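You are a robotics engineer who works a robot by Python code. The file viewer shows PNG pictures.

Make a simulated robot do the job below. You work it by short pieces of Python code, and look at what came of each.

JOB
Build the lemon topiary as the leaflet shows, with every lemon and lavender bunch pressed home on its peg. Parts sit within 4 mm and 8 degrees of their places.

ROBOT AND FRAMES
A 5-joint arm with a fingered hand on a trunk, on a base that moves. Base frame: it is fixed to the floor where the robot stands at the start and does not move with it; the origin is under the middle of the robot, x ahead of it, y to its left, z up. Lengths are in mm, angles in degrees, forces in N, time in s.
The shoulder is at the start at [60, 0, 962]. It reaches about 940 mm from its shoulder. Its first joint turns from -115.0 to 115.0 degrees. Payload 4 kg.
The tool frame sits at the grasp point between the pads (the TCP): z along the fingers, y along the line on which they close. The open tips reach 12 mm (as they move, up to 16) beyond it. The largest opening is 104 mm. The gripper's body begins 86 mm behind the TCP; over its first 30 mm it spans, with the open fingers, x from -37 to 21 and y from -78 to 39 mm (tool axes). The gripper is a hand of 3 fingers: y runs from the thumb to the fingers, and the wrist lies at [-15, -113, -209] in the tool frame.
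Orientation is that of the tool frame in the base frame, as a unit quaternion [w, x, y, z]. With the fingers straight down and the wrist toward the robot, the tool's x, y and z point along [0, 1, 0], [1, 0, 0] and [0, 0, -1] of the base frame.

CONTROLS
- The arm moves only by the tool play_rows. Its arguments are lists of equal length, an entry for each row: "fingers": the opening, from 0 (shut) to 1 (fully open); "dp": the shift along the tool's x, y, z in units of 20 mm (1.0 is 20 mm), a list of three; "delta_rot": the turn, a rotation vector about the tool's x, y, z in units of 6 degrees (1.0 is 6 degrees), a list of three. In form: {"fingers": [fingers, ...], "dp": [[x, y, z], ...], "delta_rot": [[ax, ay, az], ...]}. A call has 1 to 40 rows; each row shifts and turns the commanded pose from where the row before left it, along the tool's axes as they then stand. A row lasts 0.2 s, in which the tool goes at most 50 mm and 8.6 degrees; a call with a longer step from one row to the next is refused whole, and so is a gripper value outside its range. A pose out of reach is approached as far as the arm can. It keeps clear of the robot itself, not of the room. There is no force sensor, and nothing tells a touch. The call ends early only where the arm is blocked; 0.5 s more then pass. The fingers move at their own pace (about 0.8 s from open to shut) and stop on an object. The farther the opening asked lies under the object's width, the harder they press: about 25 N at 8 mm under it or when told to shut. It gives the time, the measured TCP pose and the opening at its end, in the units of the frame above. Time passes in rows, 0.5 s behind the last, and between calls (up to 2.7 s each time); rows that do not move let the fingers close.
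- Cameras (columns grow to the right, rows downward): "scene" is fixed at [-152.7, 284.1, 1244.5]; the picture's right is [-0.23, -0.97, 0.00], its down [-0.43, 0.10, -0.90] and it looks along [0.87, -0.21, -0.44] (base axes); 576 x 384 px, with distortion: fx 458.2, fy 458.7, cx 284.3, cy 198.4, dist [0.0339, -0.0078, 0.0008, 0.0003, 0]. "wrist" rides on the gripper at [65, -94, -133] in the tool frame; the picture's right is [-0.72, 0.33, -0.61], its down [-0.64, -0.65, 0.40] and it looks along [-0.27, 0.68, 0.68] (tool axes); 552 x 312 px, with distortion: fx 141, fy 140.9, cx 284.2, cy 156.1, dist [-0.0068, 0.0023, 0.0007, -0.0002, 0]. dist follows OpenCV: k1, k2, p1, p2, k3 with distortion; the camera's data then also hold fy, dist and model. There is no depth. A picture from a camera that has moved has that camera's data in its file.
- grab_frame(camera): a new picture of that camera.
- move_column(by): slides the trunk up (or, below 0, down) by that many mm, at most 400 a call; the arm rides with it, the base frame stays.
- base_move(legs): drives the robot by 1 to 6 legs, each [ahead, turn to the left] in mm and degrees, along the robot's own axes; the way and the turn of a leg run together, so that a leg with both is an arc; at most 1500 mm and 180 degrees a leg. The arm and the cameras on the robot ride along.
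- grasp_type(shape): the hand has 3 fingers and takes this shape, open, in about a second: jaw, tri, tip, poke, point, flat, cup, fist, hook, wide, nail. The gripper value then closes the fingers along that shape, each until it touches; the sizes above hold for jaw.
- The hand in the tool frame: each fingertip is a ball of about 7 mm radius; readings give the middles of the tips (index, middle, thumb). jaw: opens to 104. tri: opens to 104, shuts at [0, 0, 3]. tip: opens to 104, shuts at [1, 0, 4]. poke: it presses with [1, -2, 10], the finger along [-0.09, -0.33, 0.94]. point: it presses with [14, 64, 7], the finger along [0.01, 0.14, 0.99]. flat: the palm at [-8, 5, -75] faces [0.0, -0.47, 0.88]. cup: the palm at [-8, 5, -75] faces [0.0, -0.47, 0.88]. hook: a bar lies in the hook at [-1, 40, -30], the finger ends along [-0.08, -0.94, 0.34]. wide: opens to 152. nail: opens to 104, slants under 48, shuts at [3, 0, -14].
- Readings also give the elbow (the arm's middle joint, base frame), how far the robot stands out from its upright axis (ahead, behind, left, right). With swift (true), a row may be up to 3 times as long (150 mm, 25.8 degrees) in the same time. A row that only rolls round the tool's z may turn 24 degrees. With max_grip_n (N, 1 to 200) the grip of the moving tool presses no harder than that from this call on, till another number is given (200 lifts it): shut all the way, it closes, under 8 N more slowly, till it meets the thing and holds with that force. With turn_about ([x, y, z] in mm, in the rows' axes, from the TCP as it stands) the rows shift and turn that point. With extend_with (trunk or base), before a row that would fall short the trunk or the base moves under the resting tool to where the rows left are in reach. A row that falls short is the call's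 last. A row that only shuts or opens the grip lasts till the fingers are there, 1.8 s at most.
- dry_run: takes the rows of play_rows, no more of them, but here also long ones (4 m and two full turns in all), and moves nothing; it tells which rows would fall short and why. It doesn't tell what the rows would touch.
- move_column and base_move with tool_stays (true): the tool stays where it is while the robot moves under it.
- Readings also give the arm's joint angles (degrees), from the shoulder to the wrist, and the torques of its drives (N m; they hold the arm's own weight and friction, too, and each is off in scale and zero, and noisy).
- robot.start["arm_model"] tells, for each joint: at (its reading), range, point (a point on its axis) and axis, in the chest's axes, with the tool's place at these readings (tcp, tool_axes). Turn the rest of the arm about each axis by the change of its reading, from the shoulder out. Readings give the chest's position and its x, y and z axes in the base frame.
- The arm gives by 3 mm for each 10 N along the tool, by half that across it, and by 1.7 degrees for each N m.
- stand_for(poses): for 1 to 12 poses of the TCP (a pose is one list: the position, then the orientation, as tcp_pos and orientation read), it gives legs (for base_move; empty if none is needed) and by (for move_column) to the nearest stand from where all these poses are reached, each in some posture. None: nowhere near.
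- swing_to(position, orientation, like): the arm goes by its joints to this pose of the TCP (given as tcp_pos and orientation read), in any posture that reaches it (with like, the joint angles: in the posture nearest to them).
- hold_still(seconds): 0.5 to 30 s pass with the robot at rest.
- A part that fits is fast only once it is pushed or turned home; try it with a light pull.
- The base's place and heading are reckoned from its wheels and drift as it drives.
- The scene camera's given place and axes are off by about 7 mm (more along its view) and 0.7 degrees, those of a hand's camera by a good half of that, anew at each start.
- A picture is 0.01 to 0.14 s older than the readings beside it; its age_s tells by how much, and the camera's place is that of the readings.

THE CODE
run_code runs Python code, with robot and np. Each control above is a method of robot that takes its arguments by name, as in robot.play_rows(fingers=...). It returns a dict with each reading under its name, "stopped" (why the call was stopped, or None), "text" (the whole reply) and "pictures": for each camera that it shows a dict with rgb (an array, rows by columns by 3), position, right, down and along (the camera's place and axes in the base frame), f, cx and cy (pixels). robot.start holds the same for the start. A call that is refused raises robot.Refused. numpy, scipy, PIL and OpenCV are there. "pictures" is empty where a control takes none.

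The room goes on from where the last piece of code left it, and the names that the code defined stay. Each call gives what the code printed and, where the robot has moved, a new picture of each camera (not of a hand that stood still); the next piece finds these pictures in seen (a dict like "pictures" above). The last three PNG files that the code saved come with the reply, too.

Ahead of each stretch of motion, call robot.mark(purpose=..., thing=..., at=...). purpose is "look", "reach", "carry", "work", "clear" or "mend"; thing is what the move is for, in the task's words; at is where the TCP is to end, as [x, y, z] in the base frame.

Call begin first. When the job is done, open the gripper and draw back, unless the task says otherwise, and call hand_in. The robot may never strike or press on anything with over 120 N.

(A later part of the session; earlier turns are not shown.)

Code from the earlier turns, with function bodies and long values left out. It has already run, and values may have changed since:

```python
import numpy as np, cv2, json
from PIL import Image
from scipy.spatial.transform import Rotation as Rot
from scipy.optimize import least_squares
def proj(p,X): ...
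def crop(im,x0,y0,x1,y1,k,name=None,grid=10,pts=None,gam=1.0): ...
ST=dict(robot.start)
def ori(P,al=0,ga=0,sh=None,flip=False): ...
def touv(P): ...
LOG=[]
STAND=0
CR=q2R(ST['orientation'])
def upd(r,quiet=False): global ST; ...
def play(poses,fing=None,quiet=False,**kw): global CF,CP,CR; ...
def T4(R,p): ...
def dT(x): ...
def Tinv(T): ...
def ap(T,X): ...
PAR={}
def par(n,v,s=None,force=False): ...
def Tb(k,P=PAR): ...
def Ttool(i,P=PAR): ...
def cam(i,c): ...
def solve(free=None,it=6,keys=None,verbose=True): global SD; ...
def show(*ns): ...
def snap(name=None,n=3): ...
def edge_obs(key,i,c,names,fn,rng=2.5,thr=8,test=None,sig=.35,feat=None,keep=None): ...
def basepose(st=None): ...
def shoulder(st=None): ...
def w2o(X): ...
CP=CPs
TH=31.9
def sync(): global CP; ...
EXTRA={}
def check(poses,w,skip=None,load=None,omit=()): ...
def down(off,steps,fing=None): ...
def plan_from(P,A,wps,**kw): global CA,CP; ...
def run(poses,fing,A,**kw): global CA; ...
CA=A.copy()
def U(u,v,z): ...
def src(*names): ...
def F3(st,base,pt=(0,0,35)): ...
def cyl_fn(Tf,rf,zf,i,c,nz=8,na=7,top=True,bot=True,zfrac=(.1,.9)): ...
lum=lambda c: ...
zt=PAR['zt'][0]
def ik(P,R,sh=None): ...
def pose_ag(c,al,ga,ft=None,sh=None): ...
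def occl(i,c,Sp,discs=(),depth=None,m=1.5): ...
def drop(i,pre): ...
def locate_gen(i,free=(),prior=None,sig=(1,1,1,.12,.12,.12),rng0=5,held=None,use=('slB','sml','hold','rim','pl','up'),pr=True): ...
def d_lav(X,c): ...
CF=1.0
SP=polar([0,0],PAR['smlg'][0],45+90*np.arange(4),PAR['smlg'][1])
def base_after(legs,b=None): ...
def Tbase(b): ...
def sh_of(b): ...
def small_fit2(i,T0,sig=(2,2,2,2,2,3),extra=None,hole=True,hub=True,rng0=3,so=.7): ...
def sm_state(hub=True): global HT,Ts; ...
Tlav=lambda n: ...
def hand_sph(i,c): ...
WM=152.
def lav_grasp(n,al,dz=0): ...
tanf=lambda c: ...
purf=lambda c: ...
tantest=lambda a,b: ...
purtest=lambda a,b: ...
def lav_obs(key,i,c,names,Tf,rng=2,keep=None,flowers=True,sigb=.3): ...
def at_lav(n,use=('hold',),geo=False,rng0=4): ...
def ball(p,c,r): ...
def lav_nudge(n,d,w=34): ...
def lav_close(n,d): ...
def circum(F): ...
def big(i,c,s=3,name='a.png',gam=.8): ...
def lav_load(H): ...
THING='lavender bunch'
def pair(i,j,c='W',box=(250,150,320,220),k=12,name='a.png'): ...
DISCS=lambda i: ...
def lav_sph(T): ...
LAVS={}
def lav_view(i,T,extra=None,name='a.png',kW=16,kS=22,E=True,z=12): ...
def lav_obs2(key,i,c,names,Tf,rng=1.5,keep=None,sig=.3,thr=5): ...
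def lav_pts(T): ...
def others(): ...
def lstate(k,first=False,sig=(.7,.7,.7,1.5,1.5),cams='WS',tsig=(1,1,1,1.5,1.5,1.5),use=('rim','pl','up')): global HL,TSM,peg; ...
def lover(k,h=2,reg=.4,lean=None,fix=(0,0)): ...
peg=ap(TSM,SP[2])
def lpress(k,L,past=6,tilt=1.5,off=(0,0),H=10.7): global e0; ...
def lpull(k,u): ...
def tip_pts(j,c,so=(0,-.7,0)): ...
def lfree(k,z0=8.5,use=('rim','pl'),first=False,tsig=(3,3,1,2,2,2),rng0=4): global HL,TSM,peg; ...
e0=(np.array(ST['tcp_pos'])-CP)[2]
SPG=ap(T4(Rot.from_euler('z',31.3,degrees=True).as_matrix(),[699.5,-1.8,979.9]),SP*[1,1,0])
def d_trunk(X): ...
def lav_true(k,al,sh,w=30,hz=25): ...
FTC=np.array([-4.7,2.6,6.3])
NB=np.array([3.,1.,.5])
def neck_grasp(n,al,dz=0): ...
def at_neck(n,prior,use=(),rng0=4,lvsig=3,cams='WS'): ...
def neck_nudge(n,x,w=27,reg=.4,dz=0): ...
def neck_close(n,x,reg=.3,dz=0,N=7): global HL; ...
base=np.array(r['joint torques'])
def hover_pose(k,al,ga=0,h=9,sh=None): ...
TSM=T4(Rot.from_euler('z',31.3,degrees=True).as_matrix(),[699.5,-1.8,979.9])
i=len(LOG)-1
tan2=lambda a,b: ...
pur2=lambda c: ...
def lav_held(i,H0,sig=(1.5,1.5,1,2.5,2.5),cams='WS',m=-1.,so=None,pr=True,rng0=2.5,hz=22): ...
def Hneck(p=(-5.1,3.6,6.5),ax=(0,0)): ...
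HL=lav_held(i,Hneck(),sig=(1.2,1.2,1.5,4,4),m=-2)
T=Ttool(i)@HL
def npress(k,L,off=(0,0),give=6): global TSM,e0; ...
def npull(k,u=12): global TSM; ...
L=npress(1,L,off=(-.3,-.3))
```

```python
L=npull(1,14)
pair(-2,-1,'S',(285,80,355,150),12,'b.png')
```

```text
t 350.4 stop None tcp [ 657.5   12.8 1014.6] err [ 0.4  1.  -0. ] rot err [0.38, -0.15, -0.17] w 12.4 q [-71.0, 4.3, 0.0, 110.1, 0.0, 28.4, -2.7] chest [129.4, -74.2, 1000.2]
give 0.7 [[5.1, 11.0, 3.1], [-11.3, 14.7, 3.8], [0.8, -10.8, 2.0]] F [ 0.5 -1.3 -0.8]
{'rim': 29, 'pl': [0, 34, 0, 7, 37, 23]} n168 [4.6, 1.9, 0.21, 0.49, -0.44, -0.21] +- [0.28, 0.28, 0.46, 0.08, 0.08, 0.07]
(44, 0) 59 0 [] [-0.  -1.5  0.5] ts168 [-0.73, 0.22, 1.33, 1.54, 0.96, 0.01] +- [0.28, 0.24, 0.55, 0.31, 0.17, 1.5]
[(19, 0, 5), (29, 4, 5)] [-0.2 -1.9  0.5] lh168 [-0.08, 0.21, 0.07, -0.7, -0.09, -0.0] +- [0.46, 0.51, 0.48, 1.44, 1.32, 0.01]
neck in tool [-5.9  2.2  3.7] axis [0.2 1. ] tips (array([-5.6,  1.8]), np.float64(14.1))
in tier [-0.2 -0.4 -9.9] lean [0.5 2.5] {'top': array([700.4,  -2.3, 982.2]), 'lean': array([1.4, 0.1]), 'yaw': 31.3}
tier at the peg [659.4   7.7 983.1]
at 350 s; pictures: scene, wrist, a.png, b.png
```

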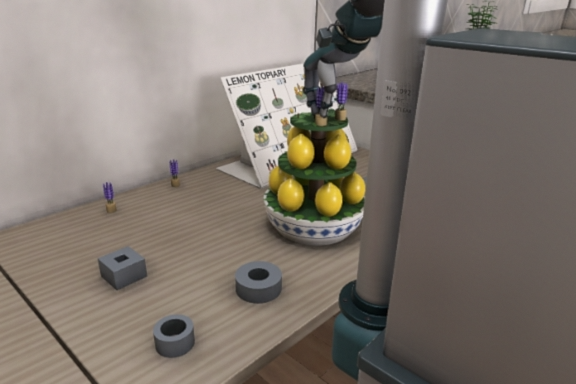

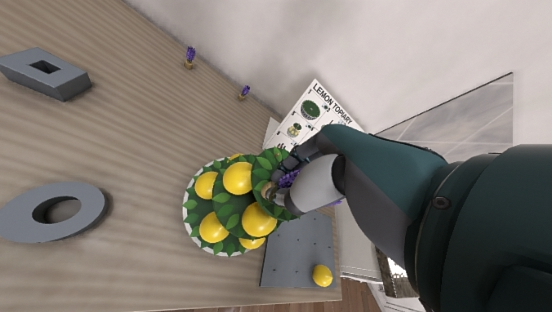

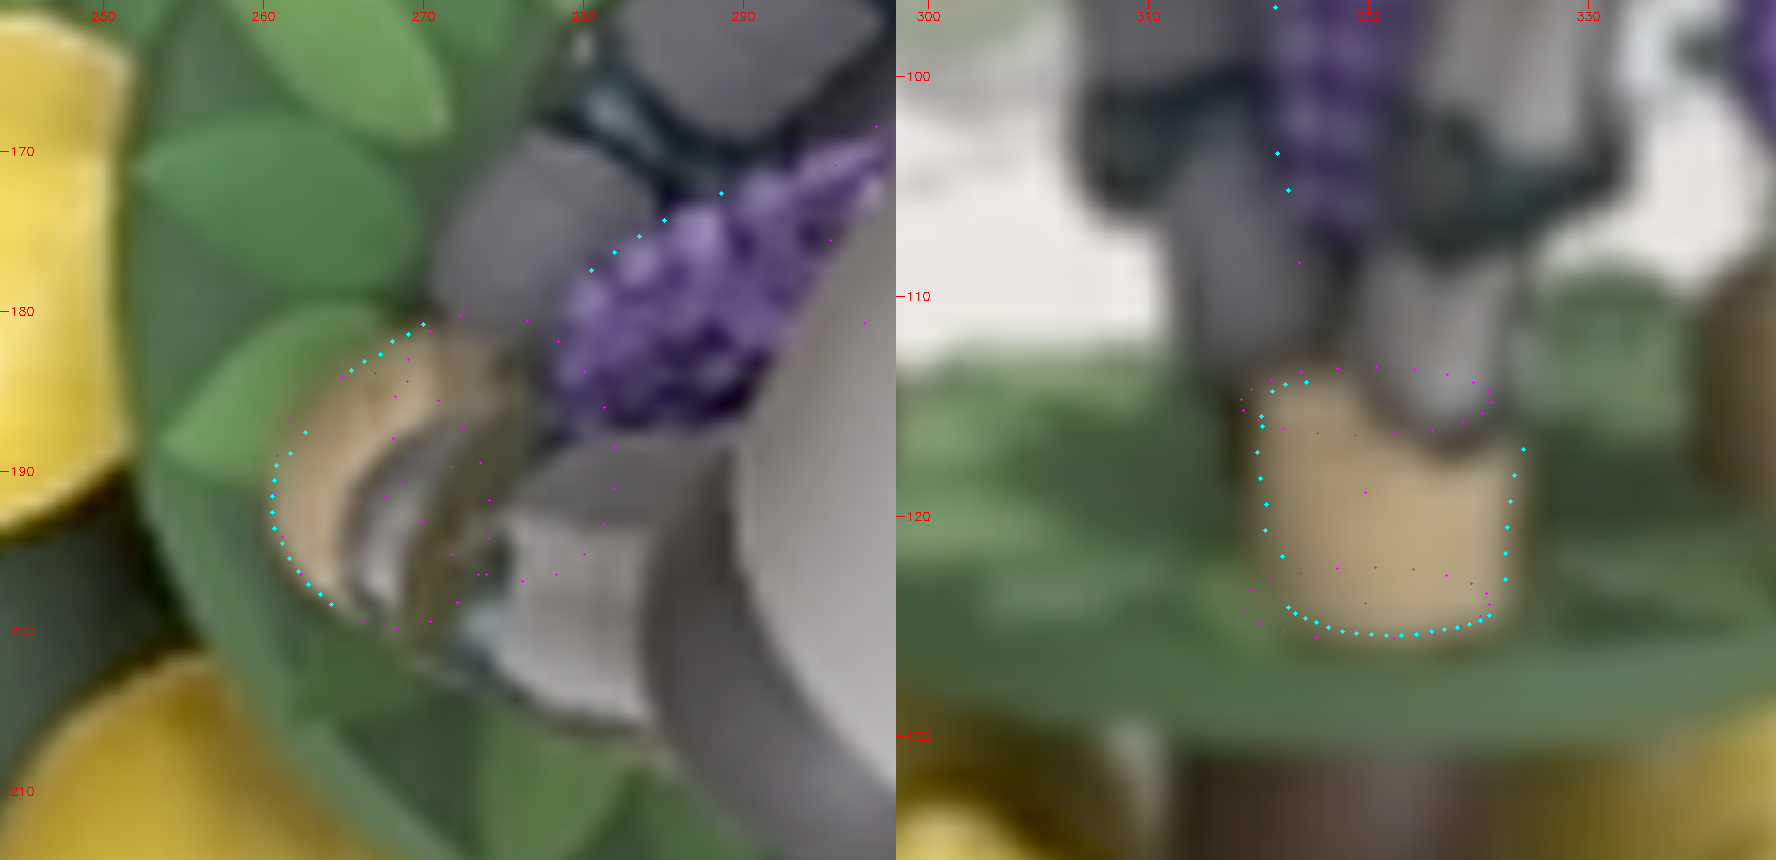

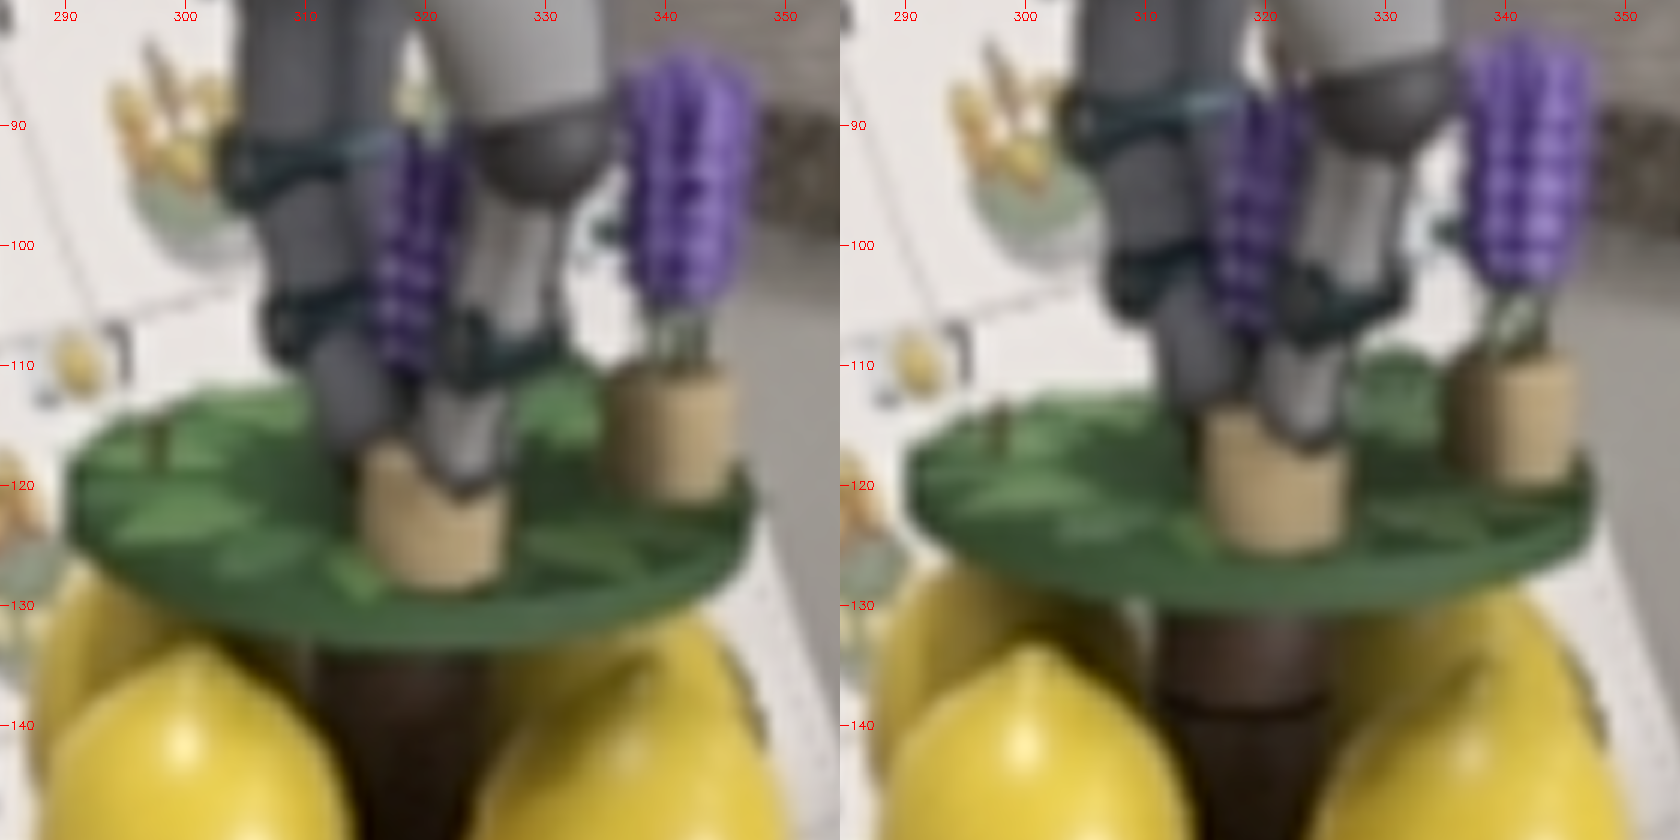

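```python
LAVS[1]=T4(np.eye(3),SPG[1]); EXTRA['on1']=lambda X:d_lav(X,SPG[1])
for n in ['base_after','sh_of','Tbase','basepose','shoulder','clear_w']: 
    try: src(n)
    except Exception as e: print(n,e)
last=None
for j,d in enumerate(LOG):
    if d['stand']!=last:
        s=d['st']; last=d['stand']; b=s['robot x, y, heading']; print(j,last,d['name'],b,touv(b[:2]).round(),round(b[2]-TH),s['stands out'],s['chest position'],PAR['b%d'%last])
print(robot.start['text'][:1500])
```

```text
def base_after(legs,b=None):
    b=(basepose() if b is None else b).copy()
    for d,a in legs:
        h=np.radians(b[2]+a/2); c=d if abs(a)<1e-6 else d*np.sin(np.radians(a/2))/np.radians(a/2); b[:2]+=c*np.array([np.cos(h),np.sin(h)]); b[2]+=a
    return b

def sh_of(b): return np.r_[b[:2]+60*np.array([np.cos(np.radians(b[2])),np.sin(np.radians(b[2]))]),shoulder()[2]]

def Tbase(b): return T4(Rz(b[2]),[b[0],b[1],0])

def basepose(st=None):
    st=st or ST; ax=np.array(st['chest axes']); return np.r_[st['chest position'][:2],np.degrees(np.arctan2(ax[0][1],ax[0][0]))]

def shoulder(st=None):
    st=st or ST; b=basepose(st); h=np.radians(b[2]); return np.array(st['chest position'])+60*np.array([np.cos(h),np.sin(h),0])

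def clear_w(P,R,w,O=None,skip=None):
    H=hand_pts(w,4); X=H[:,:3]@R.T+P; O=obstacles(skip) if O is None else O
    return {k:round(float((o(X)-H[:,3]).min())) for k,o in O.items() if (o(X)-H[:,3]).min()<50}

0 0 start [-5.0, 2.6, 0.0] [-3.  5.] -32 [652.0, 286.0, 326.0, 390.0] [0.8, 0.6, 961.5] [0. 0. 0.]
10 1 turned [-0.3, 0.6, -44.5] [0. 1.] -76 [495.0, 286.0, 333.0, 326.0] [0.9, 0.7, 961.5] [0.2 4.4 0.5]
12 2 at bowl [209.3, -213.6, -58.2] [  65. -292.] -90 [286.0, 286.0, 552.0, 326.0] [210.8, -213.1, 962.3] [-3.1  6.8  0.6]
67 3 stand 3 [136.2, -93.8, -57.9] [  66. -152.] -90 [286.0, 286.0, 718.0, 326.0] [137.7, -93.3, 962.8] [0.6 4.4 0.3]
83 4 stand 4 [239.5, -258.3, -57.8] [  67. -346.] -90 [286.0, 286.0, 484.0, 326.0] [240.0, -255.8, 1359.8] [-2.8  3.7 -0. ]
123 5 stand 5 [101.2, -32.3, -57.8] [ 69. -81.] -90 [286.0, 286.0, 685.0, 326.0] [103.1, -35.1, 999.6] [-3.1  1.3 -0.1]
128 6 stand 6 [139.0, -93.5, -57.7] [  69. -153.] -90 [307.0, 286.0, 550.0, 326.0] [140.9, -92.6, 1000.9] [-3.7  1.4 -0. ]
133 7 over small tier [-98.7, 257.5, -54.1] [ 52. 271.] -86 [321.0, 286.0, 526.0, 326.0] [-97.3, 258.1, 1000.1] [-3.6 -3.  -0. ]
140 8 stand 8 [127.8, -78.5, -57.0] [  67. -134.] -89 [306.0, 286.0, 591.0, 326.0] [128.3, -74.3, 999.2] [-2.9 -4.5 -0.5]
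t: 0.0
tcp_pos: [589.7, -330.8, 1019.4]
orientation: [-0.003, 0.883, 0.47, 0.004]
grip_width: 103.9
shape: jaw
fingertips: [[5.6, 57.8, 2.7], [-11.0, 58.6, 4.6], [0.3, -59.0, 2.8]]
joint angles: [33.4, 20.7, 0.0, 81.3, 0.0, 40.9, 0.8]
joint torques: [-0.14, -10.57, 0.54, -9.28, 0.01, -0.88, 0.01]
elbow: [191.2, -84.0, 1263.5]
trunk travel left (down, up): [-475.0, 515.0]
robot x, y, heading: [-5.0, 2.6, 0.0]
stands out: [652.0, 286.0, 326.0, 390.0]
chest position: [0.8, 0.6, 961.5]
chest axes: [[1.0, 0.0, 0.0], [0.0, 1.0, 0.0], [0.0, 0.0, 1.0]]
at 350 s; pictures: none, as the robot has not moved
```

```python
cand=[]
for j,d in enumerate(LOG):
    b=basepose(d['st']); Tw=Tb(d['stand'])@Tbase(b); C=ap(Tw,np.array([[286,326,150],[-286,326,150],[286,0,150],[0,326,150]]))
    for c in 'W':
        p=cam(j,c); q=proj(p,C); ok=((C-p['position'])@p['along']>50)&(q[:,0]>0)&(q[:,0]<552)&(q[:,1]>0)&(q[:,1]<312)&~((q[:,0]>290)&(q[:,1]>120)&(q[:,1]<215+(q[:,0]-290)*.6))
        if ok.any(): cand.append((j,d['name'],ok.astype(int).tolist(),q[ok].round().tolist()))
for c in cand[:60]: print(c)
```

```text
(2, 'over tiers', [1, 0, 0, 0], [[60.0, 278.0]])
(3, 'above trunk', [1, 0, 0, 0], [[92.0, 287.0]])
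(4, 'at trunk', [1, 0, 0, 0], [[86.0, 292.0]])
(5, 'trunk gripped', [1, 0, 0, 0], [[86.0, 293.0]])
(6, 'tip open', [1, 0, 0, 0], [[86.0, 293.0]])
(7, 'tip raised', [1, 0, 0, 0], [[89.0, 291.0]])
(8, 'tip closed', [1, 0, 0, 0], [[89.0, 291.0]])
(9, 'trunk lifted', [1, 0, 0, 0], [[98.0, 284.0]])
(10, 'turned', [1, 0, 1, 1], [[142.0, 238.0], [159.0, 309.0], [22.0, 289.0]])
(11, 'swung left', [1, 1, 0, 1], [[194.0, 280.0], [58.0, 235.0], [136.0, 261.0]])
(12, 'at bowl', [1, 1, 0, 1], [[193.0, 281.0], [57.0, 236.0], [135.0, 262.0]])
(13, 'foot over socket', [1, 1, 0, 1], [[182.0, 288.0], [32.0, 234.0], [119.0, 265.0]])
(14, 'foot 2', [1, 1, 0, 1], [[182.0, 288.0], [30.0, 234.0], [119.0, 265.0]])
(15, 'foot in', [1, 1, 0, 1], [[182.0, 289.0], [28.0, 234.0], [118.0, 266.0]])
(16, '52 deep', [1, 1, 0, 1], [[188.0, 292.0], [21.0, 242.0], [120.0, 271.0]])
(17, 'trunk pressed', [1, 1, 0, 1], [[188.0, 293.0], [19.0, 244.0], [119.0, 272.0]])
(18, 'trunk pulled', [1, 1, 0, 1], [[188.0, 291.0], [22.0, 242.0], [120.0, 270.0]])
(19, 'trunk pressed 2', [1, 1, 0, 1], [[188.0, 293.0], [17.0, 243.0], [118.0, 272.0]])
(20, 'trunk set', [1, 1, 0, 1], [[191.0, 276.0], [27.0, 245.0], [125.0, 263.0]])
(21, 'above lemon', [1, 0, 0, 1], [[185.0, 266.0], [72.0, 277.0]])
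(22, 'lemon gripped', [1, 0, 0, 1], [[185.0, 268.0], [60.0, 282.0]])
(29, 'around lemon 2', [1, 0, 0, 1], [[195.0, 241.0], [85.0, 252.0]])
(30, 'lemon 2 gripped', [1, 0, 0, 1], [[195.0, 240.0], [86.0, 251.0]])
(31, 'over peg 2', [1, 1, 0, 1], [[205.0, 309.0], [56.0, 233.0], [141.0, 276.0]])
(32, 'enter peg 2', [1, 1, 0, 1], [[202.0, 309.0], [53.0, 226.0], [137.0, 272.0]])
(33, 'pull peg 2', [1, 1, 0, 1], [[202.0, 308.0], [54.0, 225.0], [138.0, 272.0]])
(34, 'lifted peg 2', [1, 1, 0, 1], [[215.0, 302.0], [70.0, 234.0], [152.0, 272.0]])
(35, 'press peg 2', [1, 1, 0, 1], [[213.0, 308.0], [60.0, 235.0], [147.0, 276.0]])
(36, 'pull peg 2', [1, 1, 0, 1], [[214.0, 305.0], [64.0, 233.0], [149.0, 273.0]])
(37, 'pull peg 2b', [1, 1, 0, 1], [[214.0, 305.0], [64.0, 233.0], [149.0, 273.0]])
(38, 'around lemon 3', [1, 1, 0, 1], [[215.0, 229.0], [22.0, 211.0], [139.0, 222.0]])
(39, 'lemon 3 gripped', [1, 1, 0, 1], [[215.0, 230.0], [20.0, 212.0], [139.0, 222.0]])
(40, 'lemon 3 over peg', [1, 1, 0, 1], [[225.0, 239.0], [93.0, 193.0], [168.0, 219.0]])
(41, 'lemon 3 entered', [1, 1, 0, 1], [[225.0, 240.0], [91.0, 195.0], [168.0, 221.0]])
(42, 'lemon 3 pressed', [1, 1, 0, 1], [[225.0, 242.0], [88.0, 196.0], [167.0, 222.0]])
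(43, 'lemon 3 pulled', [1, 1, 0, 1], [[225.0, 241.0], [89.0, 196.0], [167.0, 222.0]])
(44, 'around lemon 4', [1, 0, 1, 1], [[205.0, 224.0], [188.0, 305.0], [123.0, 225.0]])
(45, 'lemon 4 gripped', [1, 0, 1, 1], [[205.0, 224.0], [188.0, 305.0], [123.0, 225.0]])
(46, 'lemon 4 over peg', [1, 1, 1, 1], [[238.0, 239.0], [128.0, 187.0], [198.0, 306.0], [190.0, 216.0]])
(47, 'lemon 4 entered', [1, 1, 1, 1], [[238.0, 240.0], [126.0, 187.0], [197.0, 308.0], [188.0, 217.0]])
(48, 'lemon 4 pressed', [1, 1, 0, 1], [[238.0, 242.0], [124.0, 189.0], [188.0, 219.0]])
(49, 'lemon 4 pulled', [1, 1, 1, 1], [[239.0, 241.0], [126.0, 188.0], [198.0, 310.0], [189.0, 217.0]])
(50, 'around lemon 5', [1, 0, 0, 0], [[187.0, 277.0]])
(51, 'lemon 5 gripped', [1, 0, 0, 0], [[185.0, 278.0]])
(52, 'lemon 5 over peg', [1, 1, 0, 1], [[239.0, 276.0], [89.0, 241.0], [176.0, 261.0]])
(53, 'lemon 5 entered', [1, 1, 0, 1], [[239.0, 275.0], [89.0, 240.0], [176.0, 260.0]])
(54, 'lemon 5 pressed', [1, 1, 0, 1], [[239.0, 278.0], [84.0, 243.0], [174.0, 263.0]])
(55, 'lemon 5 pulled', [1, 1, 0, 1], [[240.0, 276.0], [87.0, 240.0], [175.0, 261.0]])
(56, 'around lemon 6', [1, 0, 0, 0], [[153.0, 233.0]])
(57, 'lemon 6 gripped', [1, 0, 0, 0], [[152.0, 234.0]])
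(58, 'lemon 6 over peg', [1, 0, 0, 1], [[184.0, 263.0], [111.0, 232.0]])
(59, 'lemon 6 entered', [1, 0, 0, 1], [[183.0, 266.0], [108.0, 235.0]])
(60, 'lemon 6 entered', [1, 0, 0, 1], [[184.0, 264.0], [110.0, 233.0]])
(61, 'lemon 6 pressed', [1, 0, 0, 1], [[184.0, 266.0], [107.0, 234.0]])
(62, 'lemon 6 pulled', [1, 0, 0, 1], [[185.0, 264.0], [109.0, 233.0]])
(68, 'sleeve over trunk', [1, 0, 0, 0], [[278.0, 297.0]])
(69, 'sleeve entered', [1, 0, 0, 0], [[277.0, 298.0]])
(70, 'sleeve half down', [1, 0, 0, 0], [[281.0, 295.0]])
(71, 'sleeve down', [1, 0, 0, 0], [[284.0, 297.0]])
(72, 'sleeve left', [1, 0, 0, 0], [[275.0, 277.0]])
at 350 s; pictures: none, as the robot has not moved
```

```python
o=[]
for j in (10,46,56,133):
    d=LOG[j]; b=basepose(d['st']); Tw=Tb(d['stand'])@Tbase(b); t=np.linspace(0,1,15)[:,None]
    cs=np.array([[286,326],[-286,326],[-286,-326],[286,-326],[286,326]]); X=np.vstack([np.c_[cs[m]+(cs[m+1]-cs[m])*t,np.full(15,150)] for m in range(4)]); C=ap(Tw,X)
    p=cam(j,'W'); C=C[(C-p['position'])@p['along']>50]; o.append(crop(p,0,162,300,312,3,pts=proj(p,C),gam=.8,grid=50))
Image.fromarray(np.vstack([np.hstack(o[:2]),np.hstack(o[2:])])).save('a.png')
big(0,'S',3,'b.png')
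```

```text
at 350 s; pictures: a.png, b.png
```

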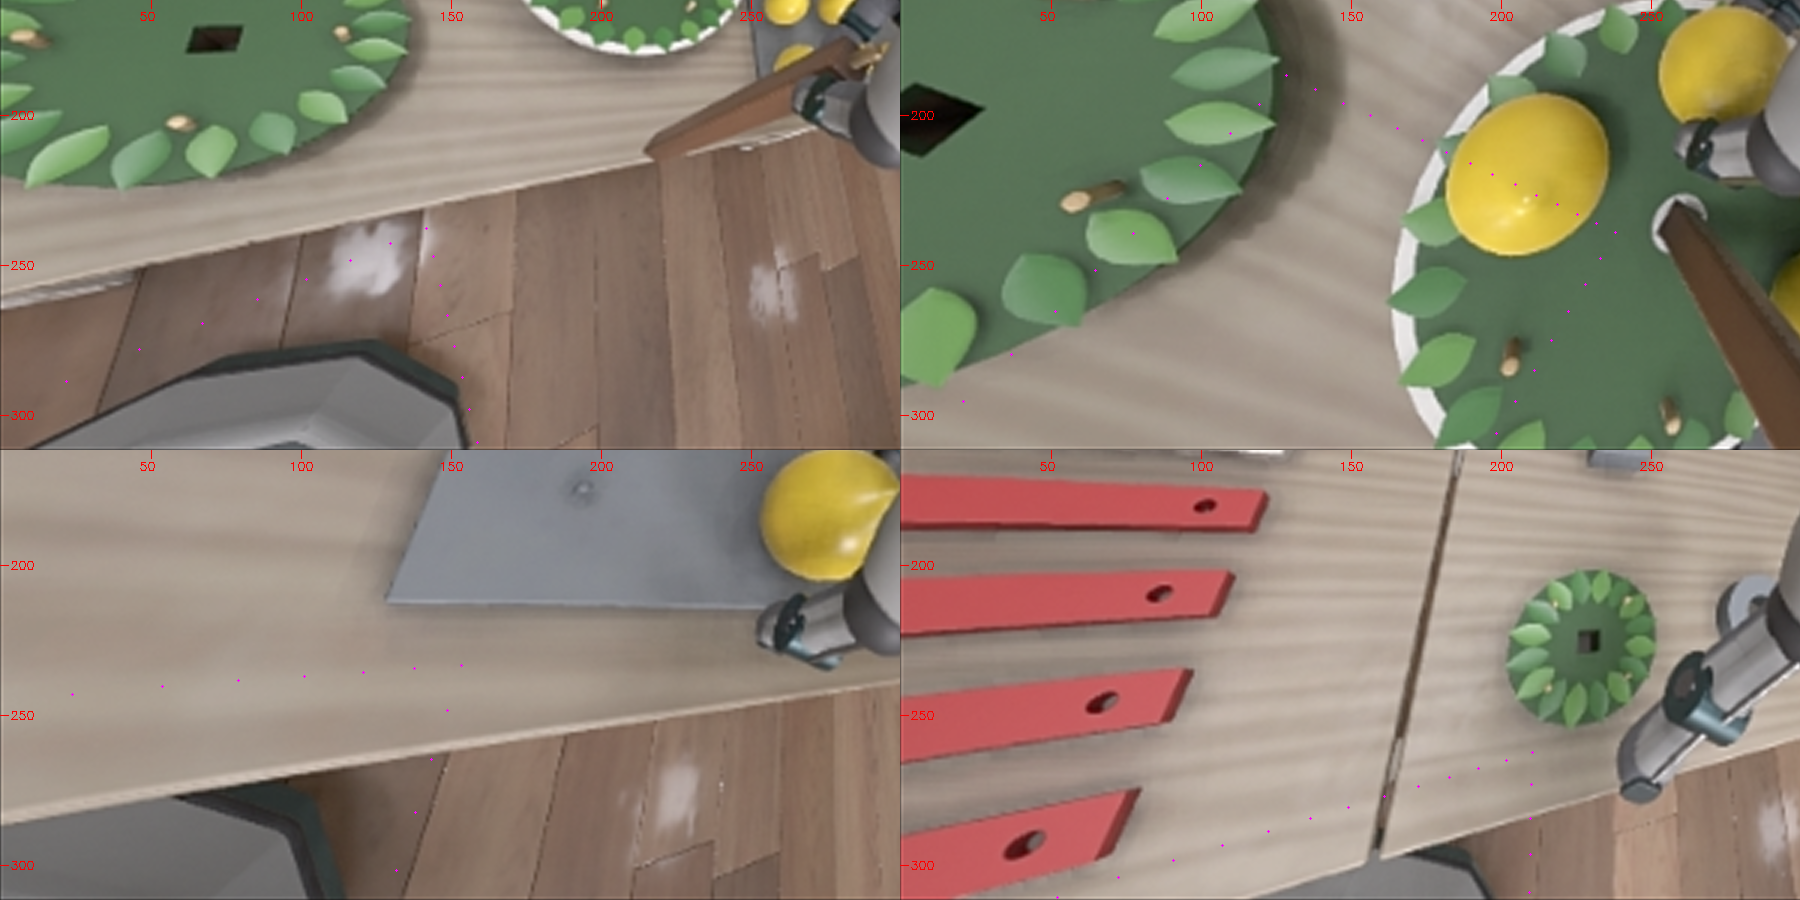

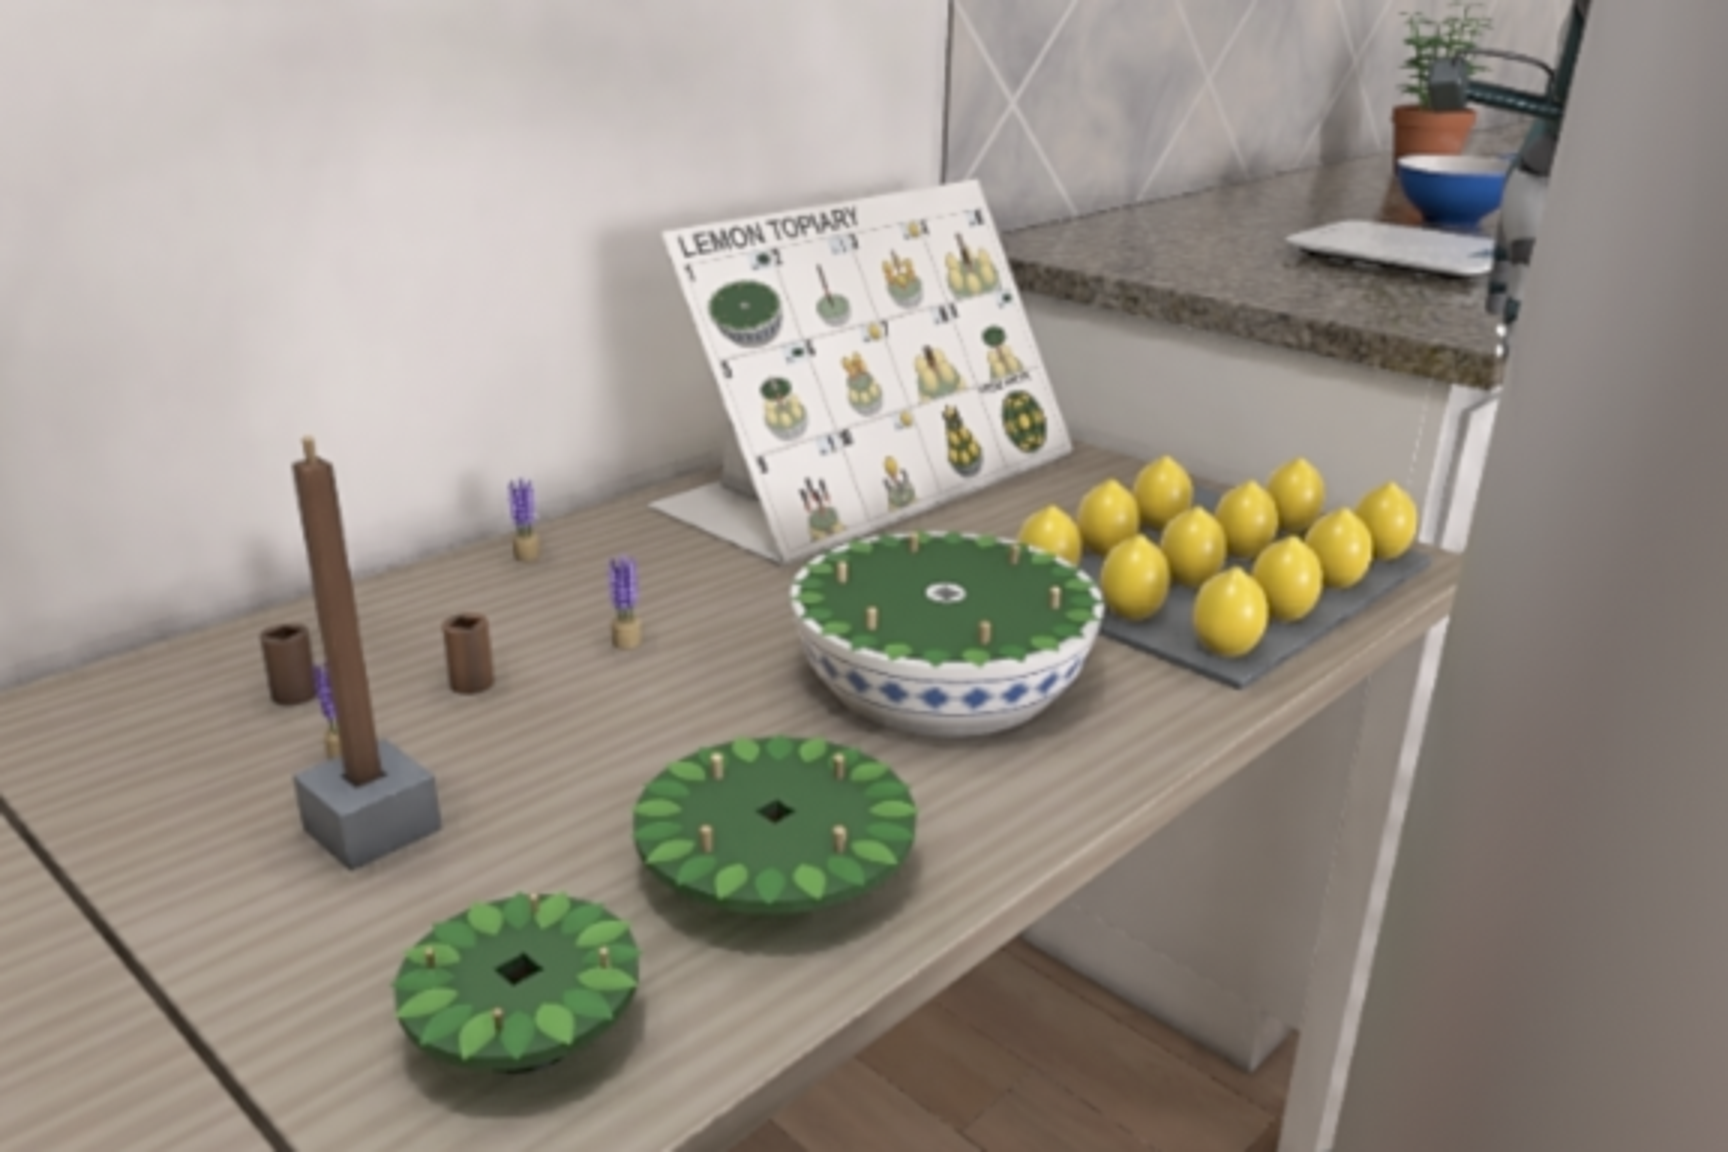

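```python
P0=CP-[0,0,3.5]
rel=[(CP-[0,0,d],ori(CP-[0,0,d],*CA)) for d in(3.5,3.5)]; frel=[CF*WM,27]
wps=[(P0+[0,0,25],-2,0),(P0+[0,0,58],-1,0),(P0+[0,0,70],0,0),(U(640,-290,1078),0,0),(U(770,-195,980),0,0)]
poses,A=plan_from(P0,CA,wps,v=32); n=len(poses); ww=np.interp(np.arange(n),[0,1,3,6,n],[30,34,36,44,44])
for j in range(n): print(j,touv(ap(Tb(STAND),poses[j][0])[:2]).round(),poses[j][0][2].round(),check(poses[max(j-1,0):j+1],ww[j]))
print(check(rel,27))
robot.mark(purpose='clear',thing=THING,at=poses[-1][0].round(1).tolist())
r=run(rel+poses,[x/WM for x in frel+list(ww)],A,max_grip_n=8); snap('two bunches on')
big(-1,'W',3,'b.png'); crop(LOG[-1]['S'],270,60,380,170,9,'c.png',gam=.75);
```

```text
0 [ 560. -339.] 1026.0 {'trunk': 14, 'upper': 55, 'top': 35, 'on2': 28, 'on1': 0}
1 [ 560. -339.] 1057.0 {'trunk': 13, 'upper': 55, 'top': 35, 'on2': 28, 'on1': 2}
2 [ 565. -336.] 1081.0 {'trunk': 37, 'on2': 28, 'on1': 3}
3 [ 591. -321.] 1080.0 {'trunk': 59, 'on2': 40, 'on1': 21}
4 [ 616. -305.] 1079.0 {'on1': 23}
5 [ 642. -289.] 1078.0 {'on1': 38}
6 [ 666. -272.] 1072.0 {}
7 [ 690. -256.] 1061.0 {}
8 [ 711. -241.] 1046.0 {}
9 [ 731. -226.] 1028.0 {}
10 [ 749. -212.] 1008.0 {}
11 [ 765. -199.] 987.0 {}
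12 [ 770. -195.] 980.0 {}
{'trunk': 3, 'upper': 41, 'sl2': 56, 'top': 19, 'on2': 28, 'on1': -1}
t 354.3 stop None tcp [759.1 247.3 980.2] err [1.5 1.  0.2] rot err [0.17, 0.3, -0.27] w 42.6 q [-87.5, 38.0, 0.0, 66.9, 0.0, 38.1, 0.4] chest [129.4, -74.1, 1000.3]
at 354 s; pictures: scene, wrist, b.png, c.png
```

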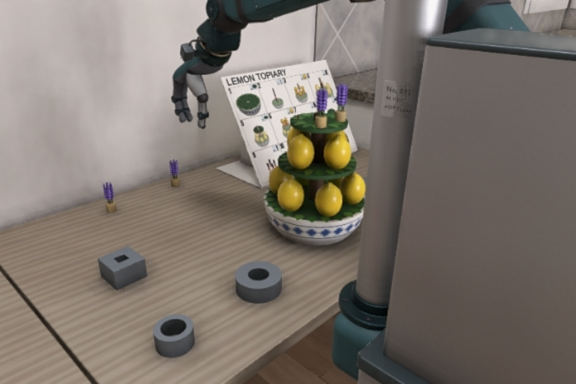

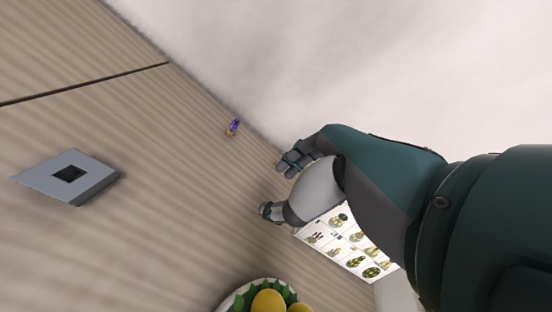

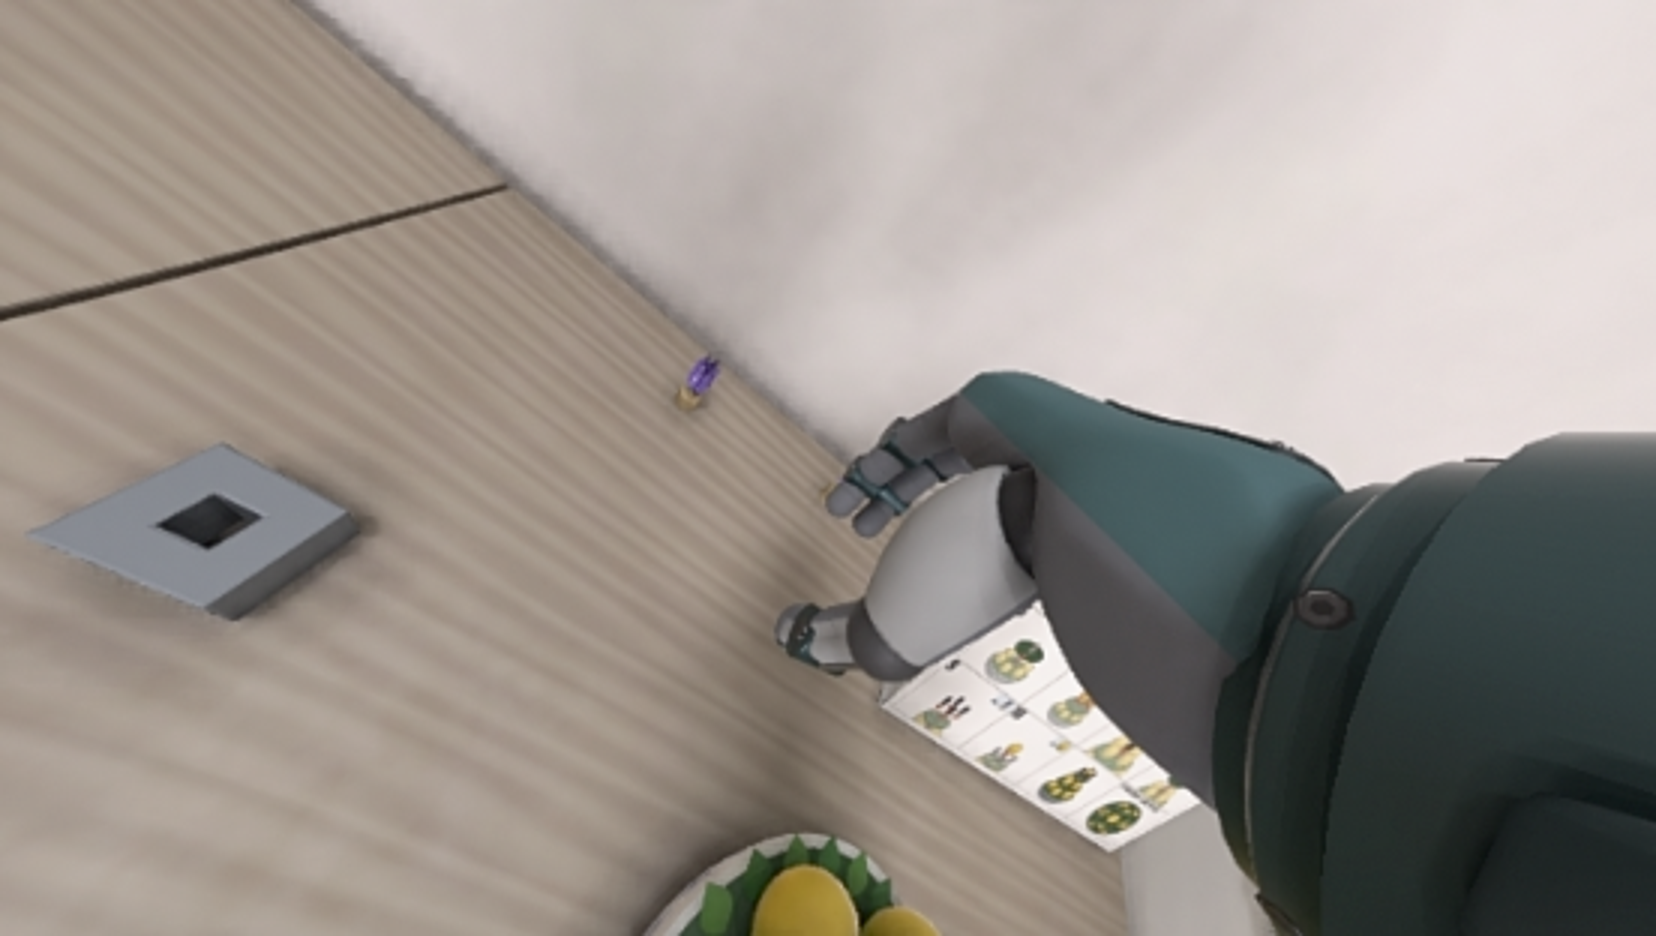

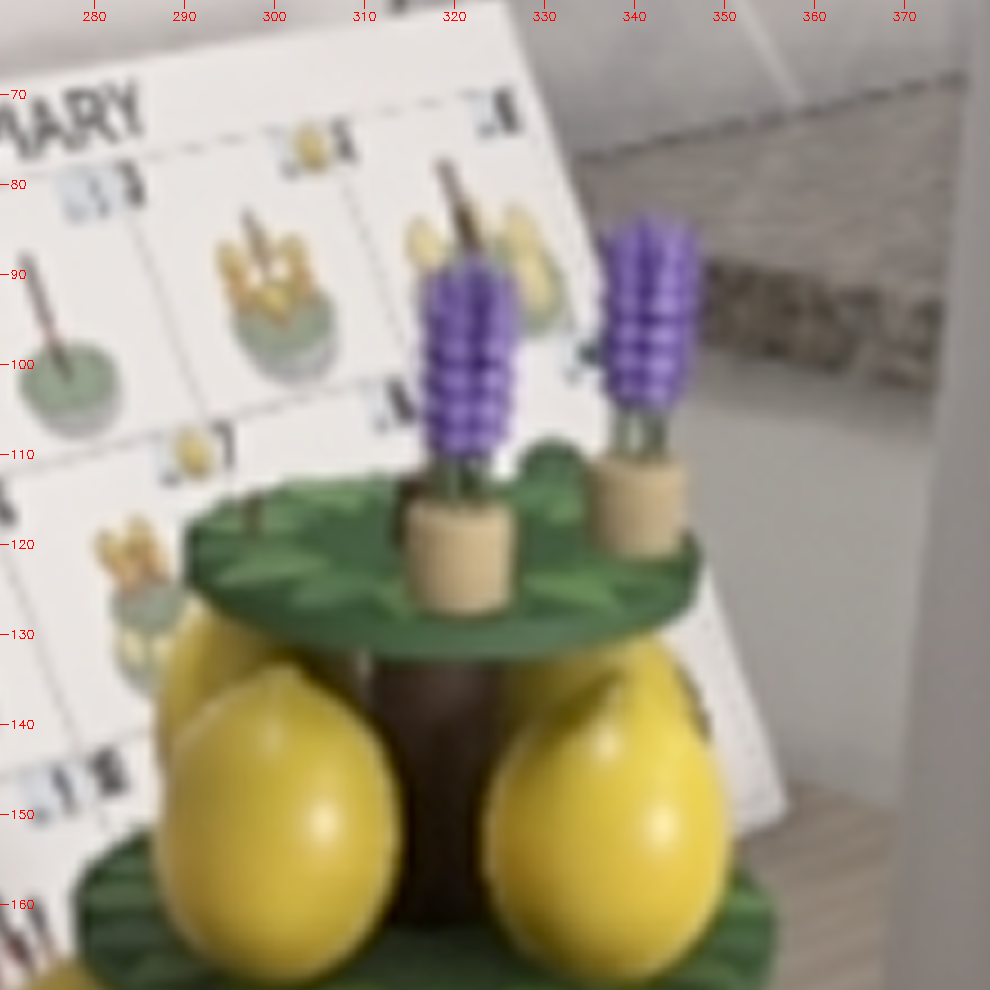

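```python
print(touv(PAR['lavB'][:2]),touv(PAR['lavD'][:2]),PAR.get('lem9'),[k for k in PAR if 'lem' in k or k.startswith('L')][:20])
for leg in ((112,90),(120,90),(108,100),(116,100),(105,110)):
    b=base_after([leg]); s=sh_of(b); sw=ap(Tb(STAND),s); bw=ap(Tb(STAND),np.r_[b[:2],0])
    print(leg,'base',touv(bw[:2]).round(),'shoulder',touv(sw[:2]).round())
    for n,k in(('D',3),('B',0)):
        P,R=pose_ag(np.r_[PAR['lav'+n][:2],zt+27],0,0,ft=FTC+NB,sh=s); print('   ',n,[ (ik(P+[0,0,dz],R,s)['d'],ik(P+[0,0,dz],R,s)['q4']) for dz in(0,50,90)],lav_true(k,0,s,w=24))
```

```text
[ 992.8 -276.9] [973.4 -88.2] None ['L0', 'L1', 'L2', 'L3', 'L4', 'L5', 'L6', 'L7', 'L8', 'L9', 'L10']
(112, 90) base [ 140. -200.] shoulder [ 200. -199.]
    D [(664, 48), (665, 48), (668, 46)] ([5, 28, 11], -5, 119)
    B [(680, 39), (680, 38), (683, 36)] ([24, 7, 28], -9, 123)
(120, 90) base [ 145. -205.] shoulder [ 205. -204.]
    D [(660, 50), (660, 50), (663, 48)] ([5, 28, 10], -6, 121)
    B [(674, 42), (674, 42), (677, 40)] ([24, 6, 28], -10, 124)
(108, 100) base [ 141. -189.] shoulder [ 200. -178.]
    D [(662, 49), (662, 49), (665, 48)] ([5, 27, 12], -4, 118)
    B [(682, 37), (682, 37), (685, 34)] ([25, 8, 27], -8, 122)
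(116, 100) base [ 147. -194.] shoulder [ 206. -183.]
    D [(657, 52), (657, 52), (660, 50)] ([5, 27, 12], -5, 119)
    B [(676, 41), (676, 41), (679, 39)] ([25, 8, 27], -9, 123)
(105, 110) base [ 142. -180.] shoulder [ 198. -159.]
    D [(662, 49), (662, 49), (665, 48)] ([4, 26, 13], -2, 116)
    B [(687, 33), (687, 33), (690, 30)] ([26, 9, 26], -6, 120)
at 354 s; pictures: none, as the robot has not moved
```

```python
PD=np.r_[PAR['lavD'][:2],zt+33]
robot.mark(purpose='reach',thing=THING,at=w2o(PD).round(1).tolist())
st0=dict(ST)
r=robot.base_move(legs=[[116.,100.]],tool_stays=True); upd(r); print(r['text'])
k=STAND+1; par('b%d'%k,PAR['b%d'%STAND],[30,30,3]); par('s%d'%k,np.zeros(6),[.5,.5,.5,.06,.06,.06]); STAND=k
print('base',basepose(),touv(shoulder()[:2])); snap('stand 9')
```

```text
t 356.8 stop None tcp [759.7 245.6 981.5] err [ 2.1 -0.7  1.5] rot err [0.68, 0.27, -0.01] w 42.6 q [-76.8, 35.2, 0.0, 71.6, 0.0, 36.2, 1.1] chest [136.9, -85.7, 1000.4]
t: 356.8
tcp_pos: [759.7, 245.6, 981.5]
orientation: [-0.005, 0.495, 0.869, 0.004]
grip_width: 42.6
shape: wide
fingertips: [[6.4, 28.2, 4.0], [-10.7, 29.1, 4.2], [-0.8, -29.7, 2.5]]
joint angles: [-76.8, 35.2, 0.0, 71.6, 0.0, 36.2, 1.1]
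joint torques: [0.14, -13.28, 0.48, -8.98, -0.01, -0.92, -0.01]
elbow: [370.0, -10.8, 1256.6]
trunk travel left (down, up): [-513.0, 477.0]
robot x, y, heading: [132.8, -84.2, -45.4]
stands out: [286.0, 286.0, 737.0, 326.0]
chest position: [136.9, -85.7, 1000.4]
chest axes: [[0.7026, -0.7116, 0.0001], [0.7116, 0.7026, -0.0002], [0.0, 0.0002, 1.0]]
cut short: leg 1
base [136.9 -85.7 -45.4] [  84.2 -203.6]
at 357 s; pictures: scene, wrist
```

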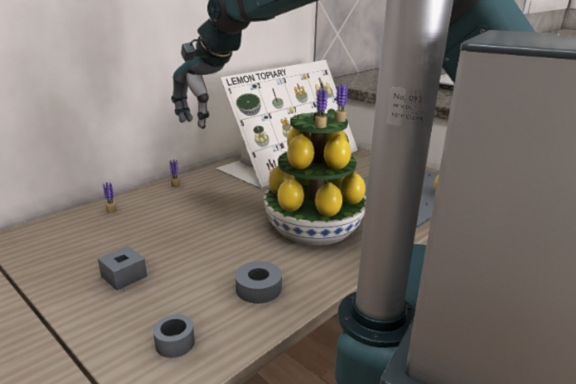

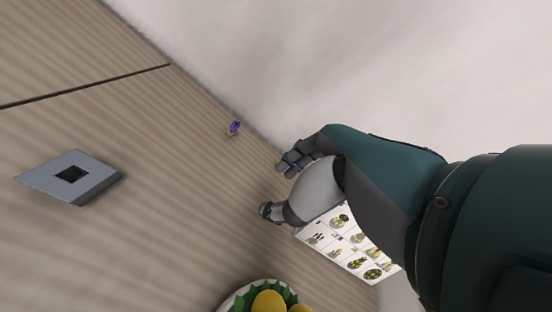

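```python
b0=basepose(); s0=shoulder(); Pn=np.array(ST['tcp_pos'])
so_=np.array(shoulder(st0)); d0=(Pn-so_)[:2]; d0/=np.linalg.norm(d0); n0=np.array([-d0[1],d0[0]])
print('lateral now',(s0-so_)[:2]@n0)
def track(legs,m=10):
    b=b0.copy(); out=[]
    for d,a in legs:
        for t in range(m): b=base_after([(d/m,a/m)],b); out.append(sh_of(b))
    return np.array(out),b
for N in (3,4):
    def res(x):
        S,b=track(x.reshape(-1,2)); lat=(S-so_)[:,:2]@n0; al_=(S-so_)[:,:2]@d0; tg=np.interp(al_,[17,50,200],[(s0-so_)[:2]@n0,-8,-7])
        return np.r_[(lat-tg),20*(touv(ap(Tb(STAND),S[-1])[:2])[0]-206),.3*np.diff(np.r_[17,al_[9::10]],2)*.3]
    r_=least_squares(res,np.tile([25.,20.],N)); legs=r_.x.reshape(-1,2).round(1); S,b=track(legs)
    print(legs.tolist(),((S-so_)[:,:2]@n0).round(0)[::3],touv(ap(Tb(STAND),S[-1])[:2]),b[2]-TH)
    if N==3: legs3=legs
```

```text
lateral now -12.319876303717345
[[11.1, 31.1], [33.8, 22.6], [48.8, 13.7]] [-13. -12. -10.  -7.  -8.  -8.  -7.  -7.  -8.  -8.] [ 206.  -197.5] -9.864626682376024
[[7.6, 24.4], [17.1, 17.6], [30.5, 15.2], [38.4, 9.8]] [-12. -12. -11.  -8.  -9.  -8.  -7.  -8.  -8.  -8.  -7.  -8.  -8.  -7.] [ 205.9 -197.9] -10.264626682376019
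at 357 s; pictures: none, as the robot has not moved
```

```python
r=robot.base_move(legs=[[float(a),float(b)] for a,b in legs3],tool_stays=True); upd(r); print(r['text'][-200:])
k=STAND+1; par('b%d'%k,PAR['b%d'%STAND],[30,30,3]); par('s%d'%k,np.zeros(6),[.5,.5,.5,.06,.06,.06]); STAND=k
print('base',basepose(),touv(shoulder()[:2])); snap('stand 10')
```

```text
t 367.7 stop None tcp [757.5 249.1 980.3] err [-0.1  2.8  0.3] rot err [0.37, 0.19, -0.11] w 42.8 q [-8.7, 14.2, 0.0, 103.3, 0.0, 25.4, 0.7] chest [224.6, -78.2, 999.8]
t x, y, heading: [227.2, -85.4, 22.1]
stands out: [683.0, 286.0, 326.0, 326.0]
chest position: [224.6, -78.2, 999.8]
chest axes: [[0.9241, 0.3821, 0.0], [-0.3821, 0.9241, -0.0001], [0.0, 0.0001, 1.0]]
base [224.6 -78.2  22.5] [ 208.5 -194.9]
at 368 s; pictures: scene, wrist
```

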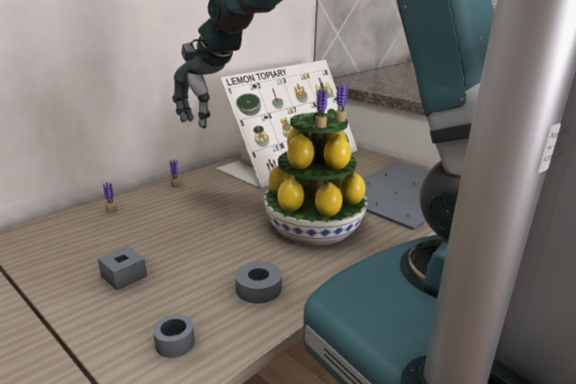

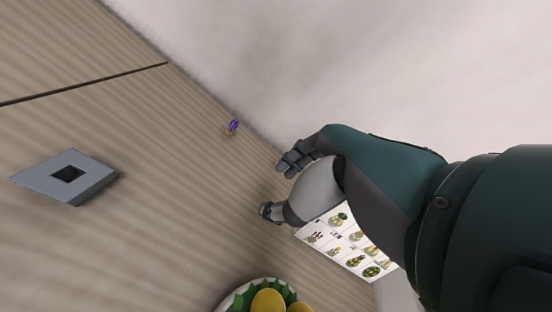

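```python
sync()
def probe(v):
    r=robot.dry_run(fingers=[CF],dp=[list(np.array(v)/20.)],delta_rot=[[0,0,0]]); F=np.array(r['fingertips at the last pose, as now bent (base frame)']); return F.mean(0),r['text'][:60]
F0=probe([0,0,0])[0]
for v in ([0,0,150],[0,0,-150],[0,200,0],[0,-150,0]):
    F,t=probe(v); print(v,F-F0-CR@np.array(v),t)
print(Rot.from_matrix(CR.T@ori(CP,0,0)).as_rotvec(degrees=True), np.array(ST['tcp_pos'])-CP)
i=len(LOG)-1
j=i-2; locate_gen(j,prior=np.r_[NB,.1,-.3,-.2],sig=(1.5,1.5,1,.15,.15,.15),use=('hold','rim','pl'))
locate_gen(i,['b%d'%STAND],prior=PAR['n%d'%j].copy(),sig=(.5,.5,1,.1,.1,.1),use=('hold','rim','pl'))
Tl=T4(np.eye(3),np.r_[PAR['lavD'][:2],zt]); lav_view(i,Tl,z=25,kW=22,kS=18)
```

```text
sync [-0.7  2.4  0.2]
[0, 0, 150] [-0.3  1.   0. ] every row is in reach
fingertips at the last pose, as now be
[0, 0, -150] [ 0. -1.  0.] every row is in reach
fingertips at the last pose, as now be
[0, 200, 0] [-0.  -0.4  0.7] every row is in reach
fingertips at the last pose, as now be
[0, -150, 0] [-0.3  0.2 -0.3] every row is in reach
fingertips at the last pose, as now be
[ 0.   0.  -0.3] [0.6 0.3 0.1]
{'hold': (25, 20), 'rim': 0, 'pl': [0, 0, 0, 23, 0, 0]} n169 [4.0, 1.46, 0.24, 0.05, -0.34, -0.1] +- [0.62, 0.43, 0.38, 0.14, 0.12, 0.05]
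{'hold': (25, 20), 'rim': 0, 'pl': [0, 0, 0, 22, 0, 0]} n171 [4.0, 1.46, -0.29, 0.04, -0.34, -0.1] +- [0.5, 0.5, 0.35, 0.1, 0.1, 0.1]
b10 [-2.15, -8.71, -0.9] +- [0.8, 0.69, 0.11]
at 368 s; pictures: scene, wrist, a.png
```

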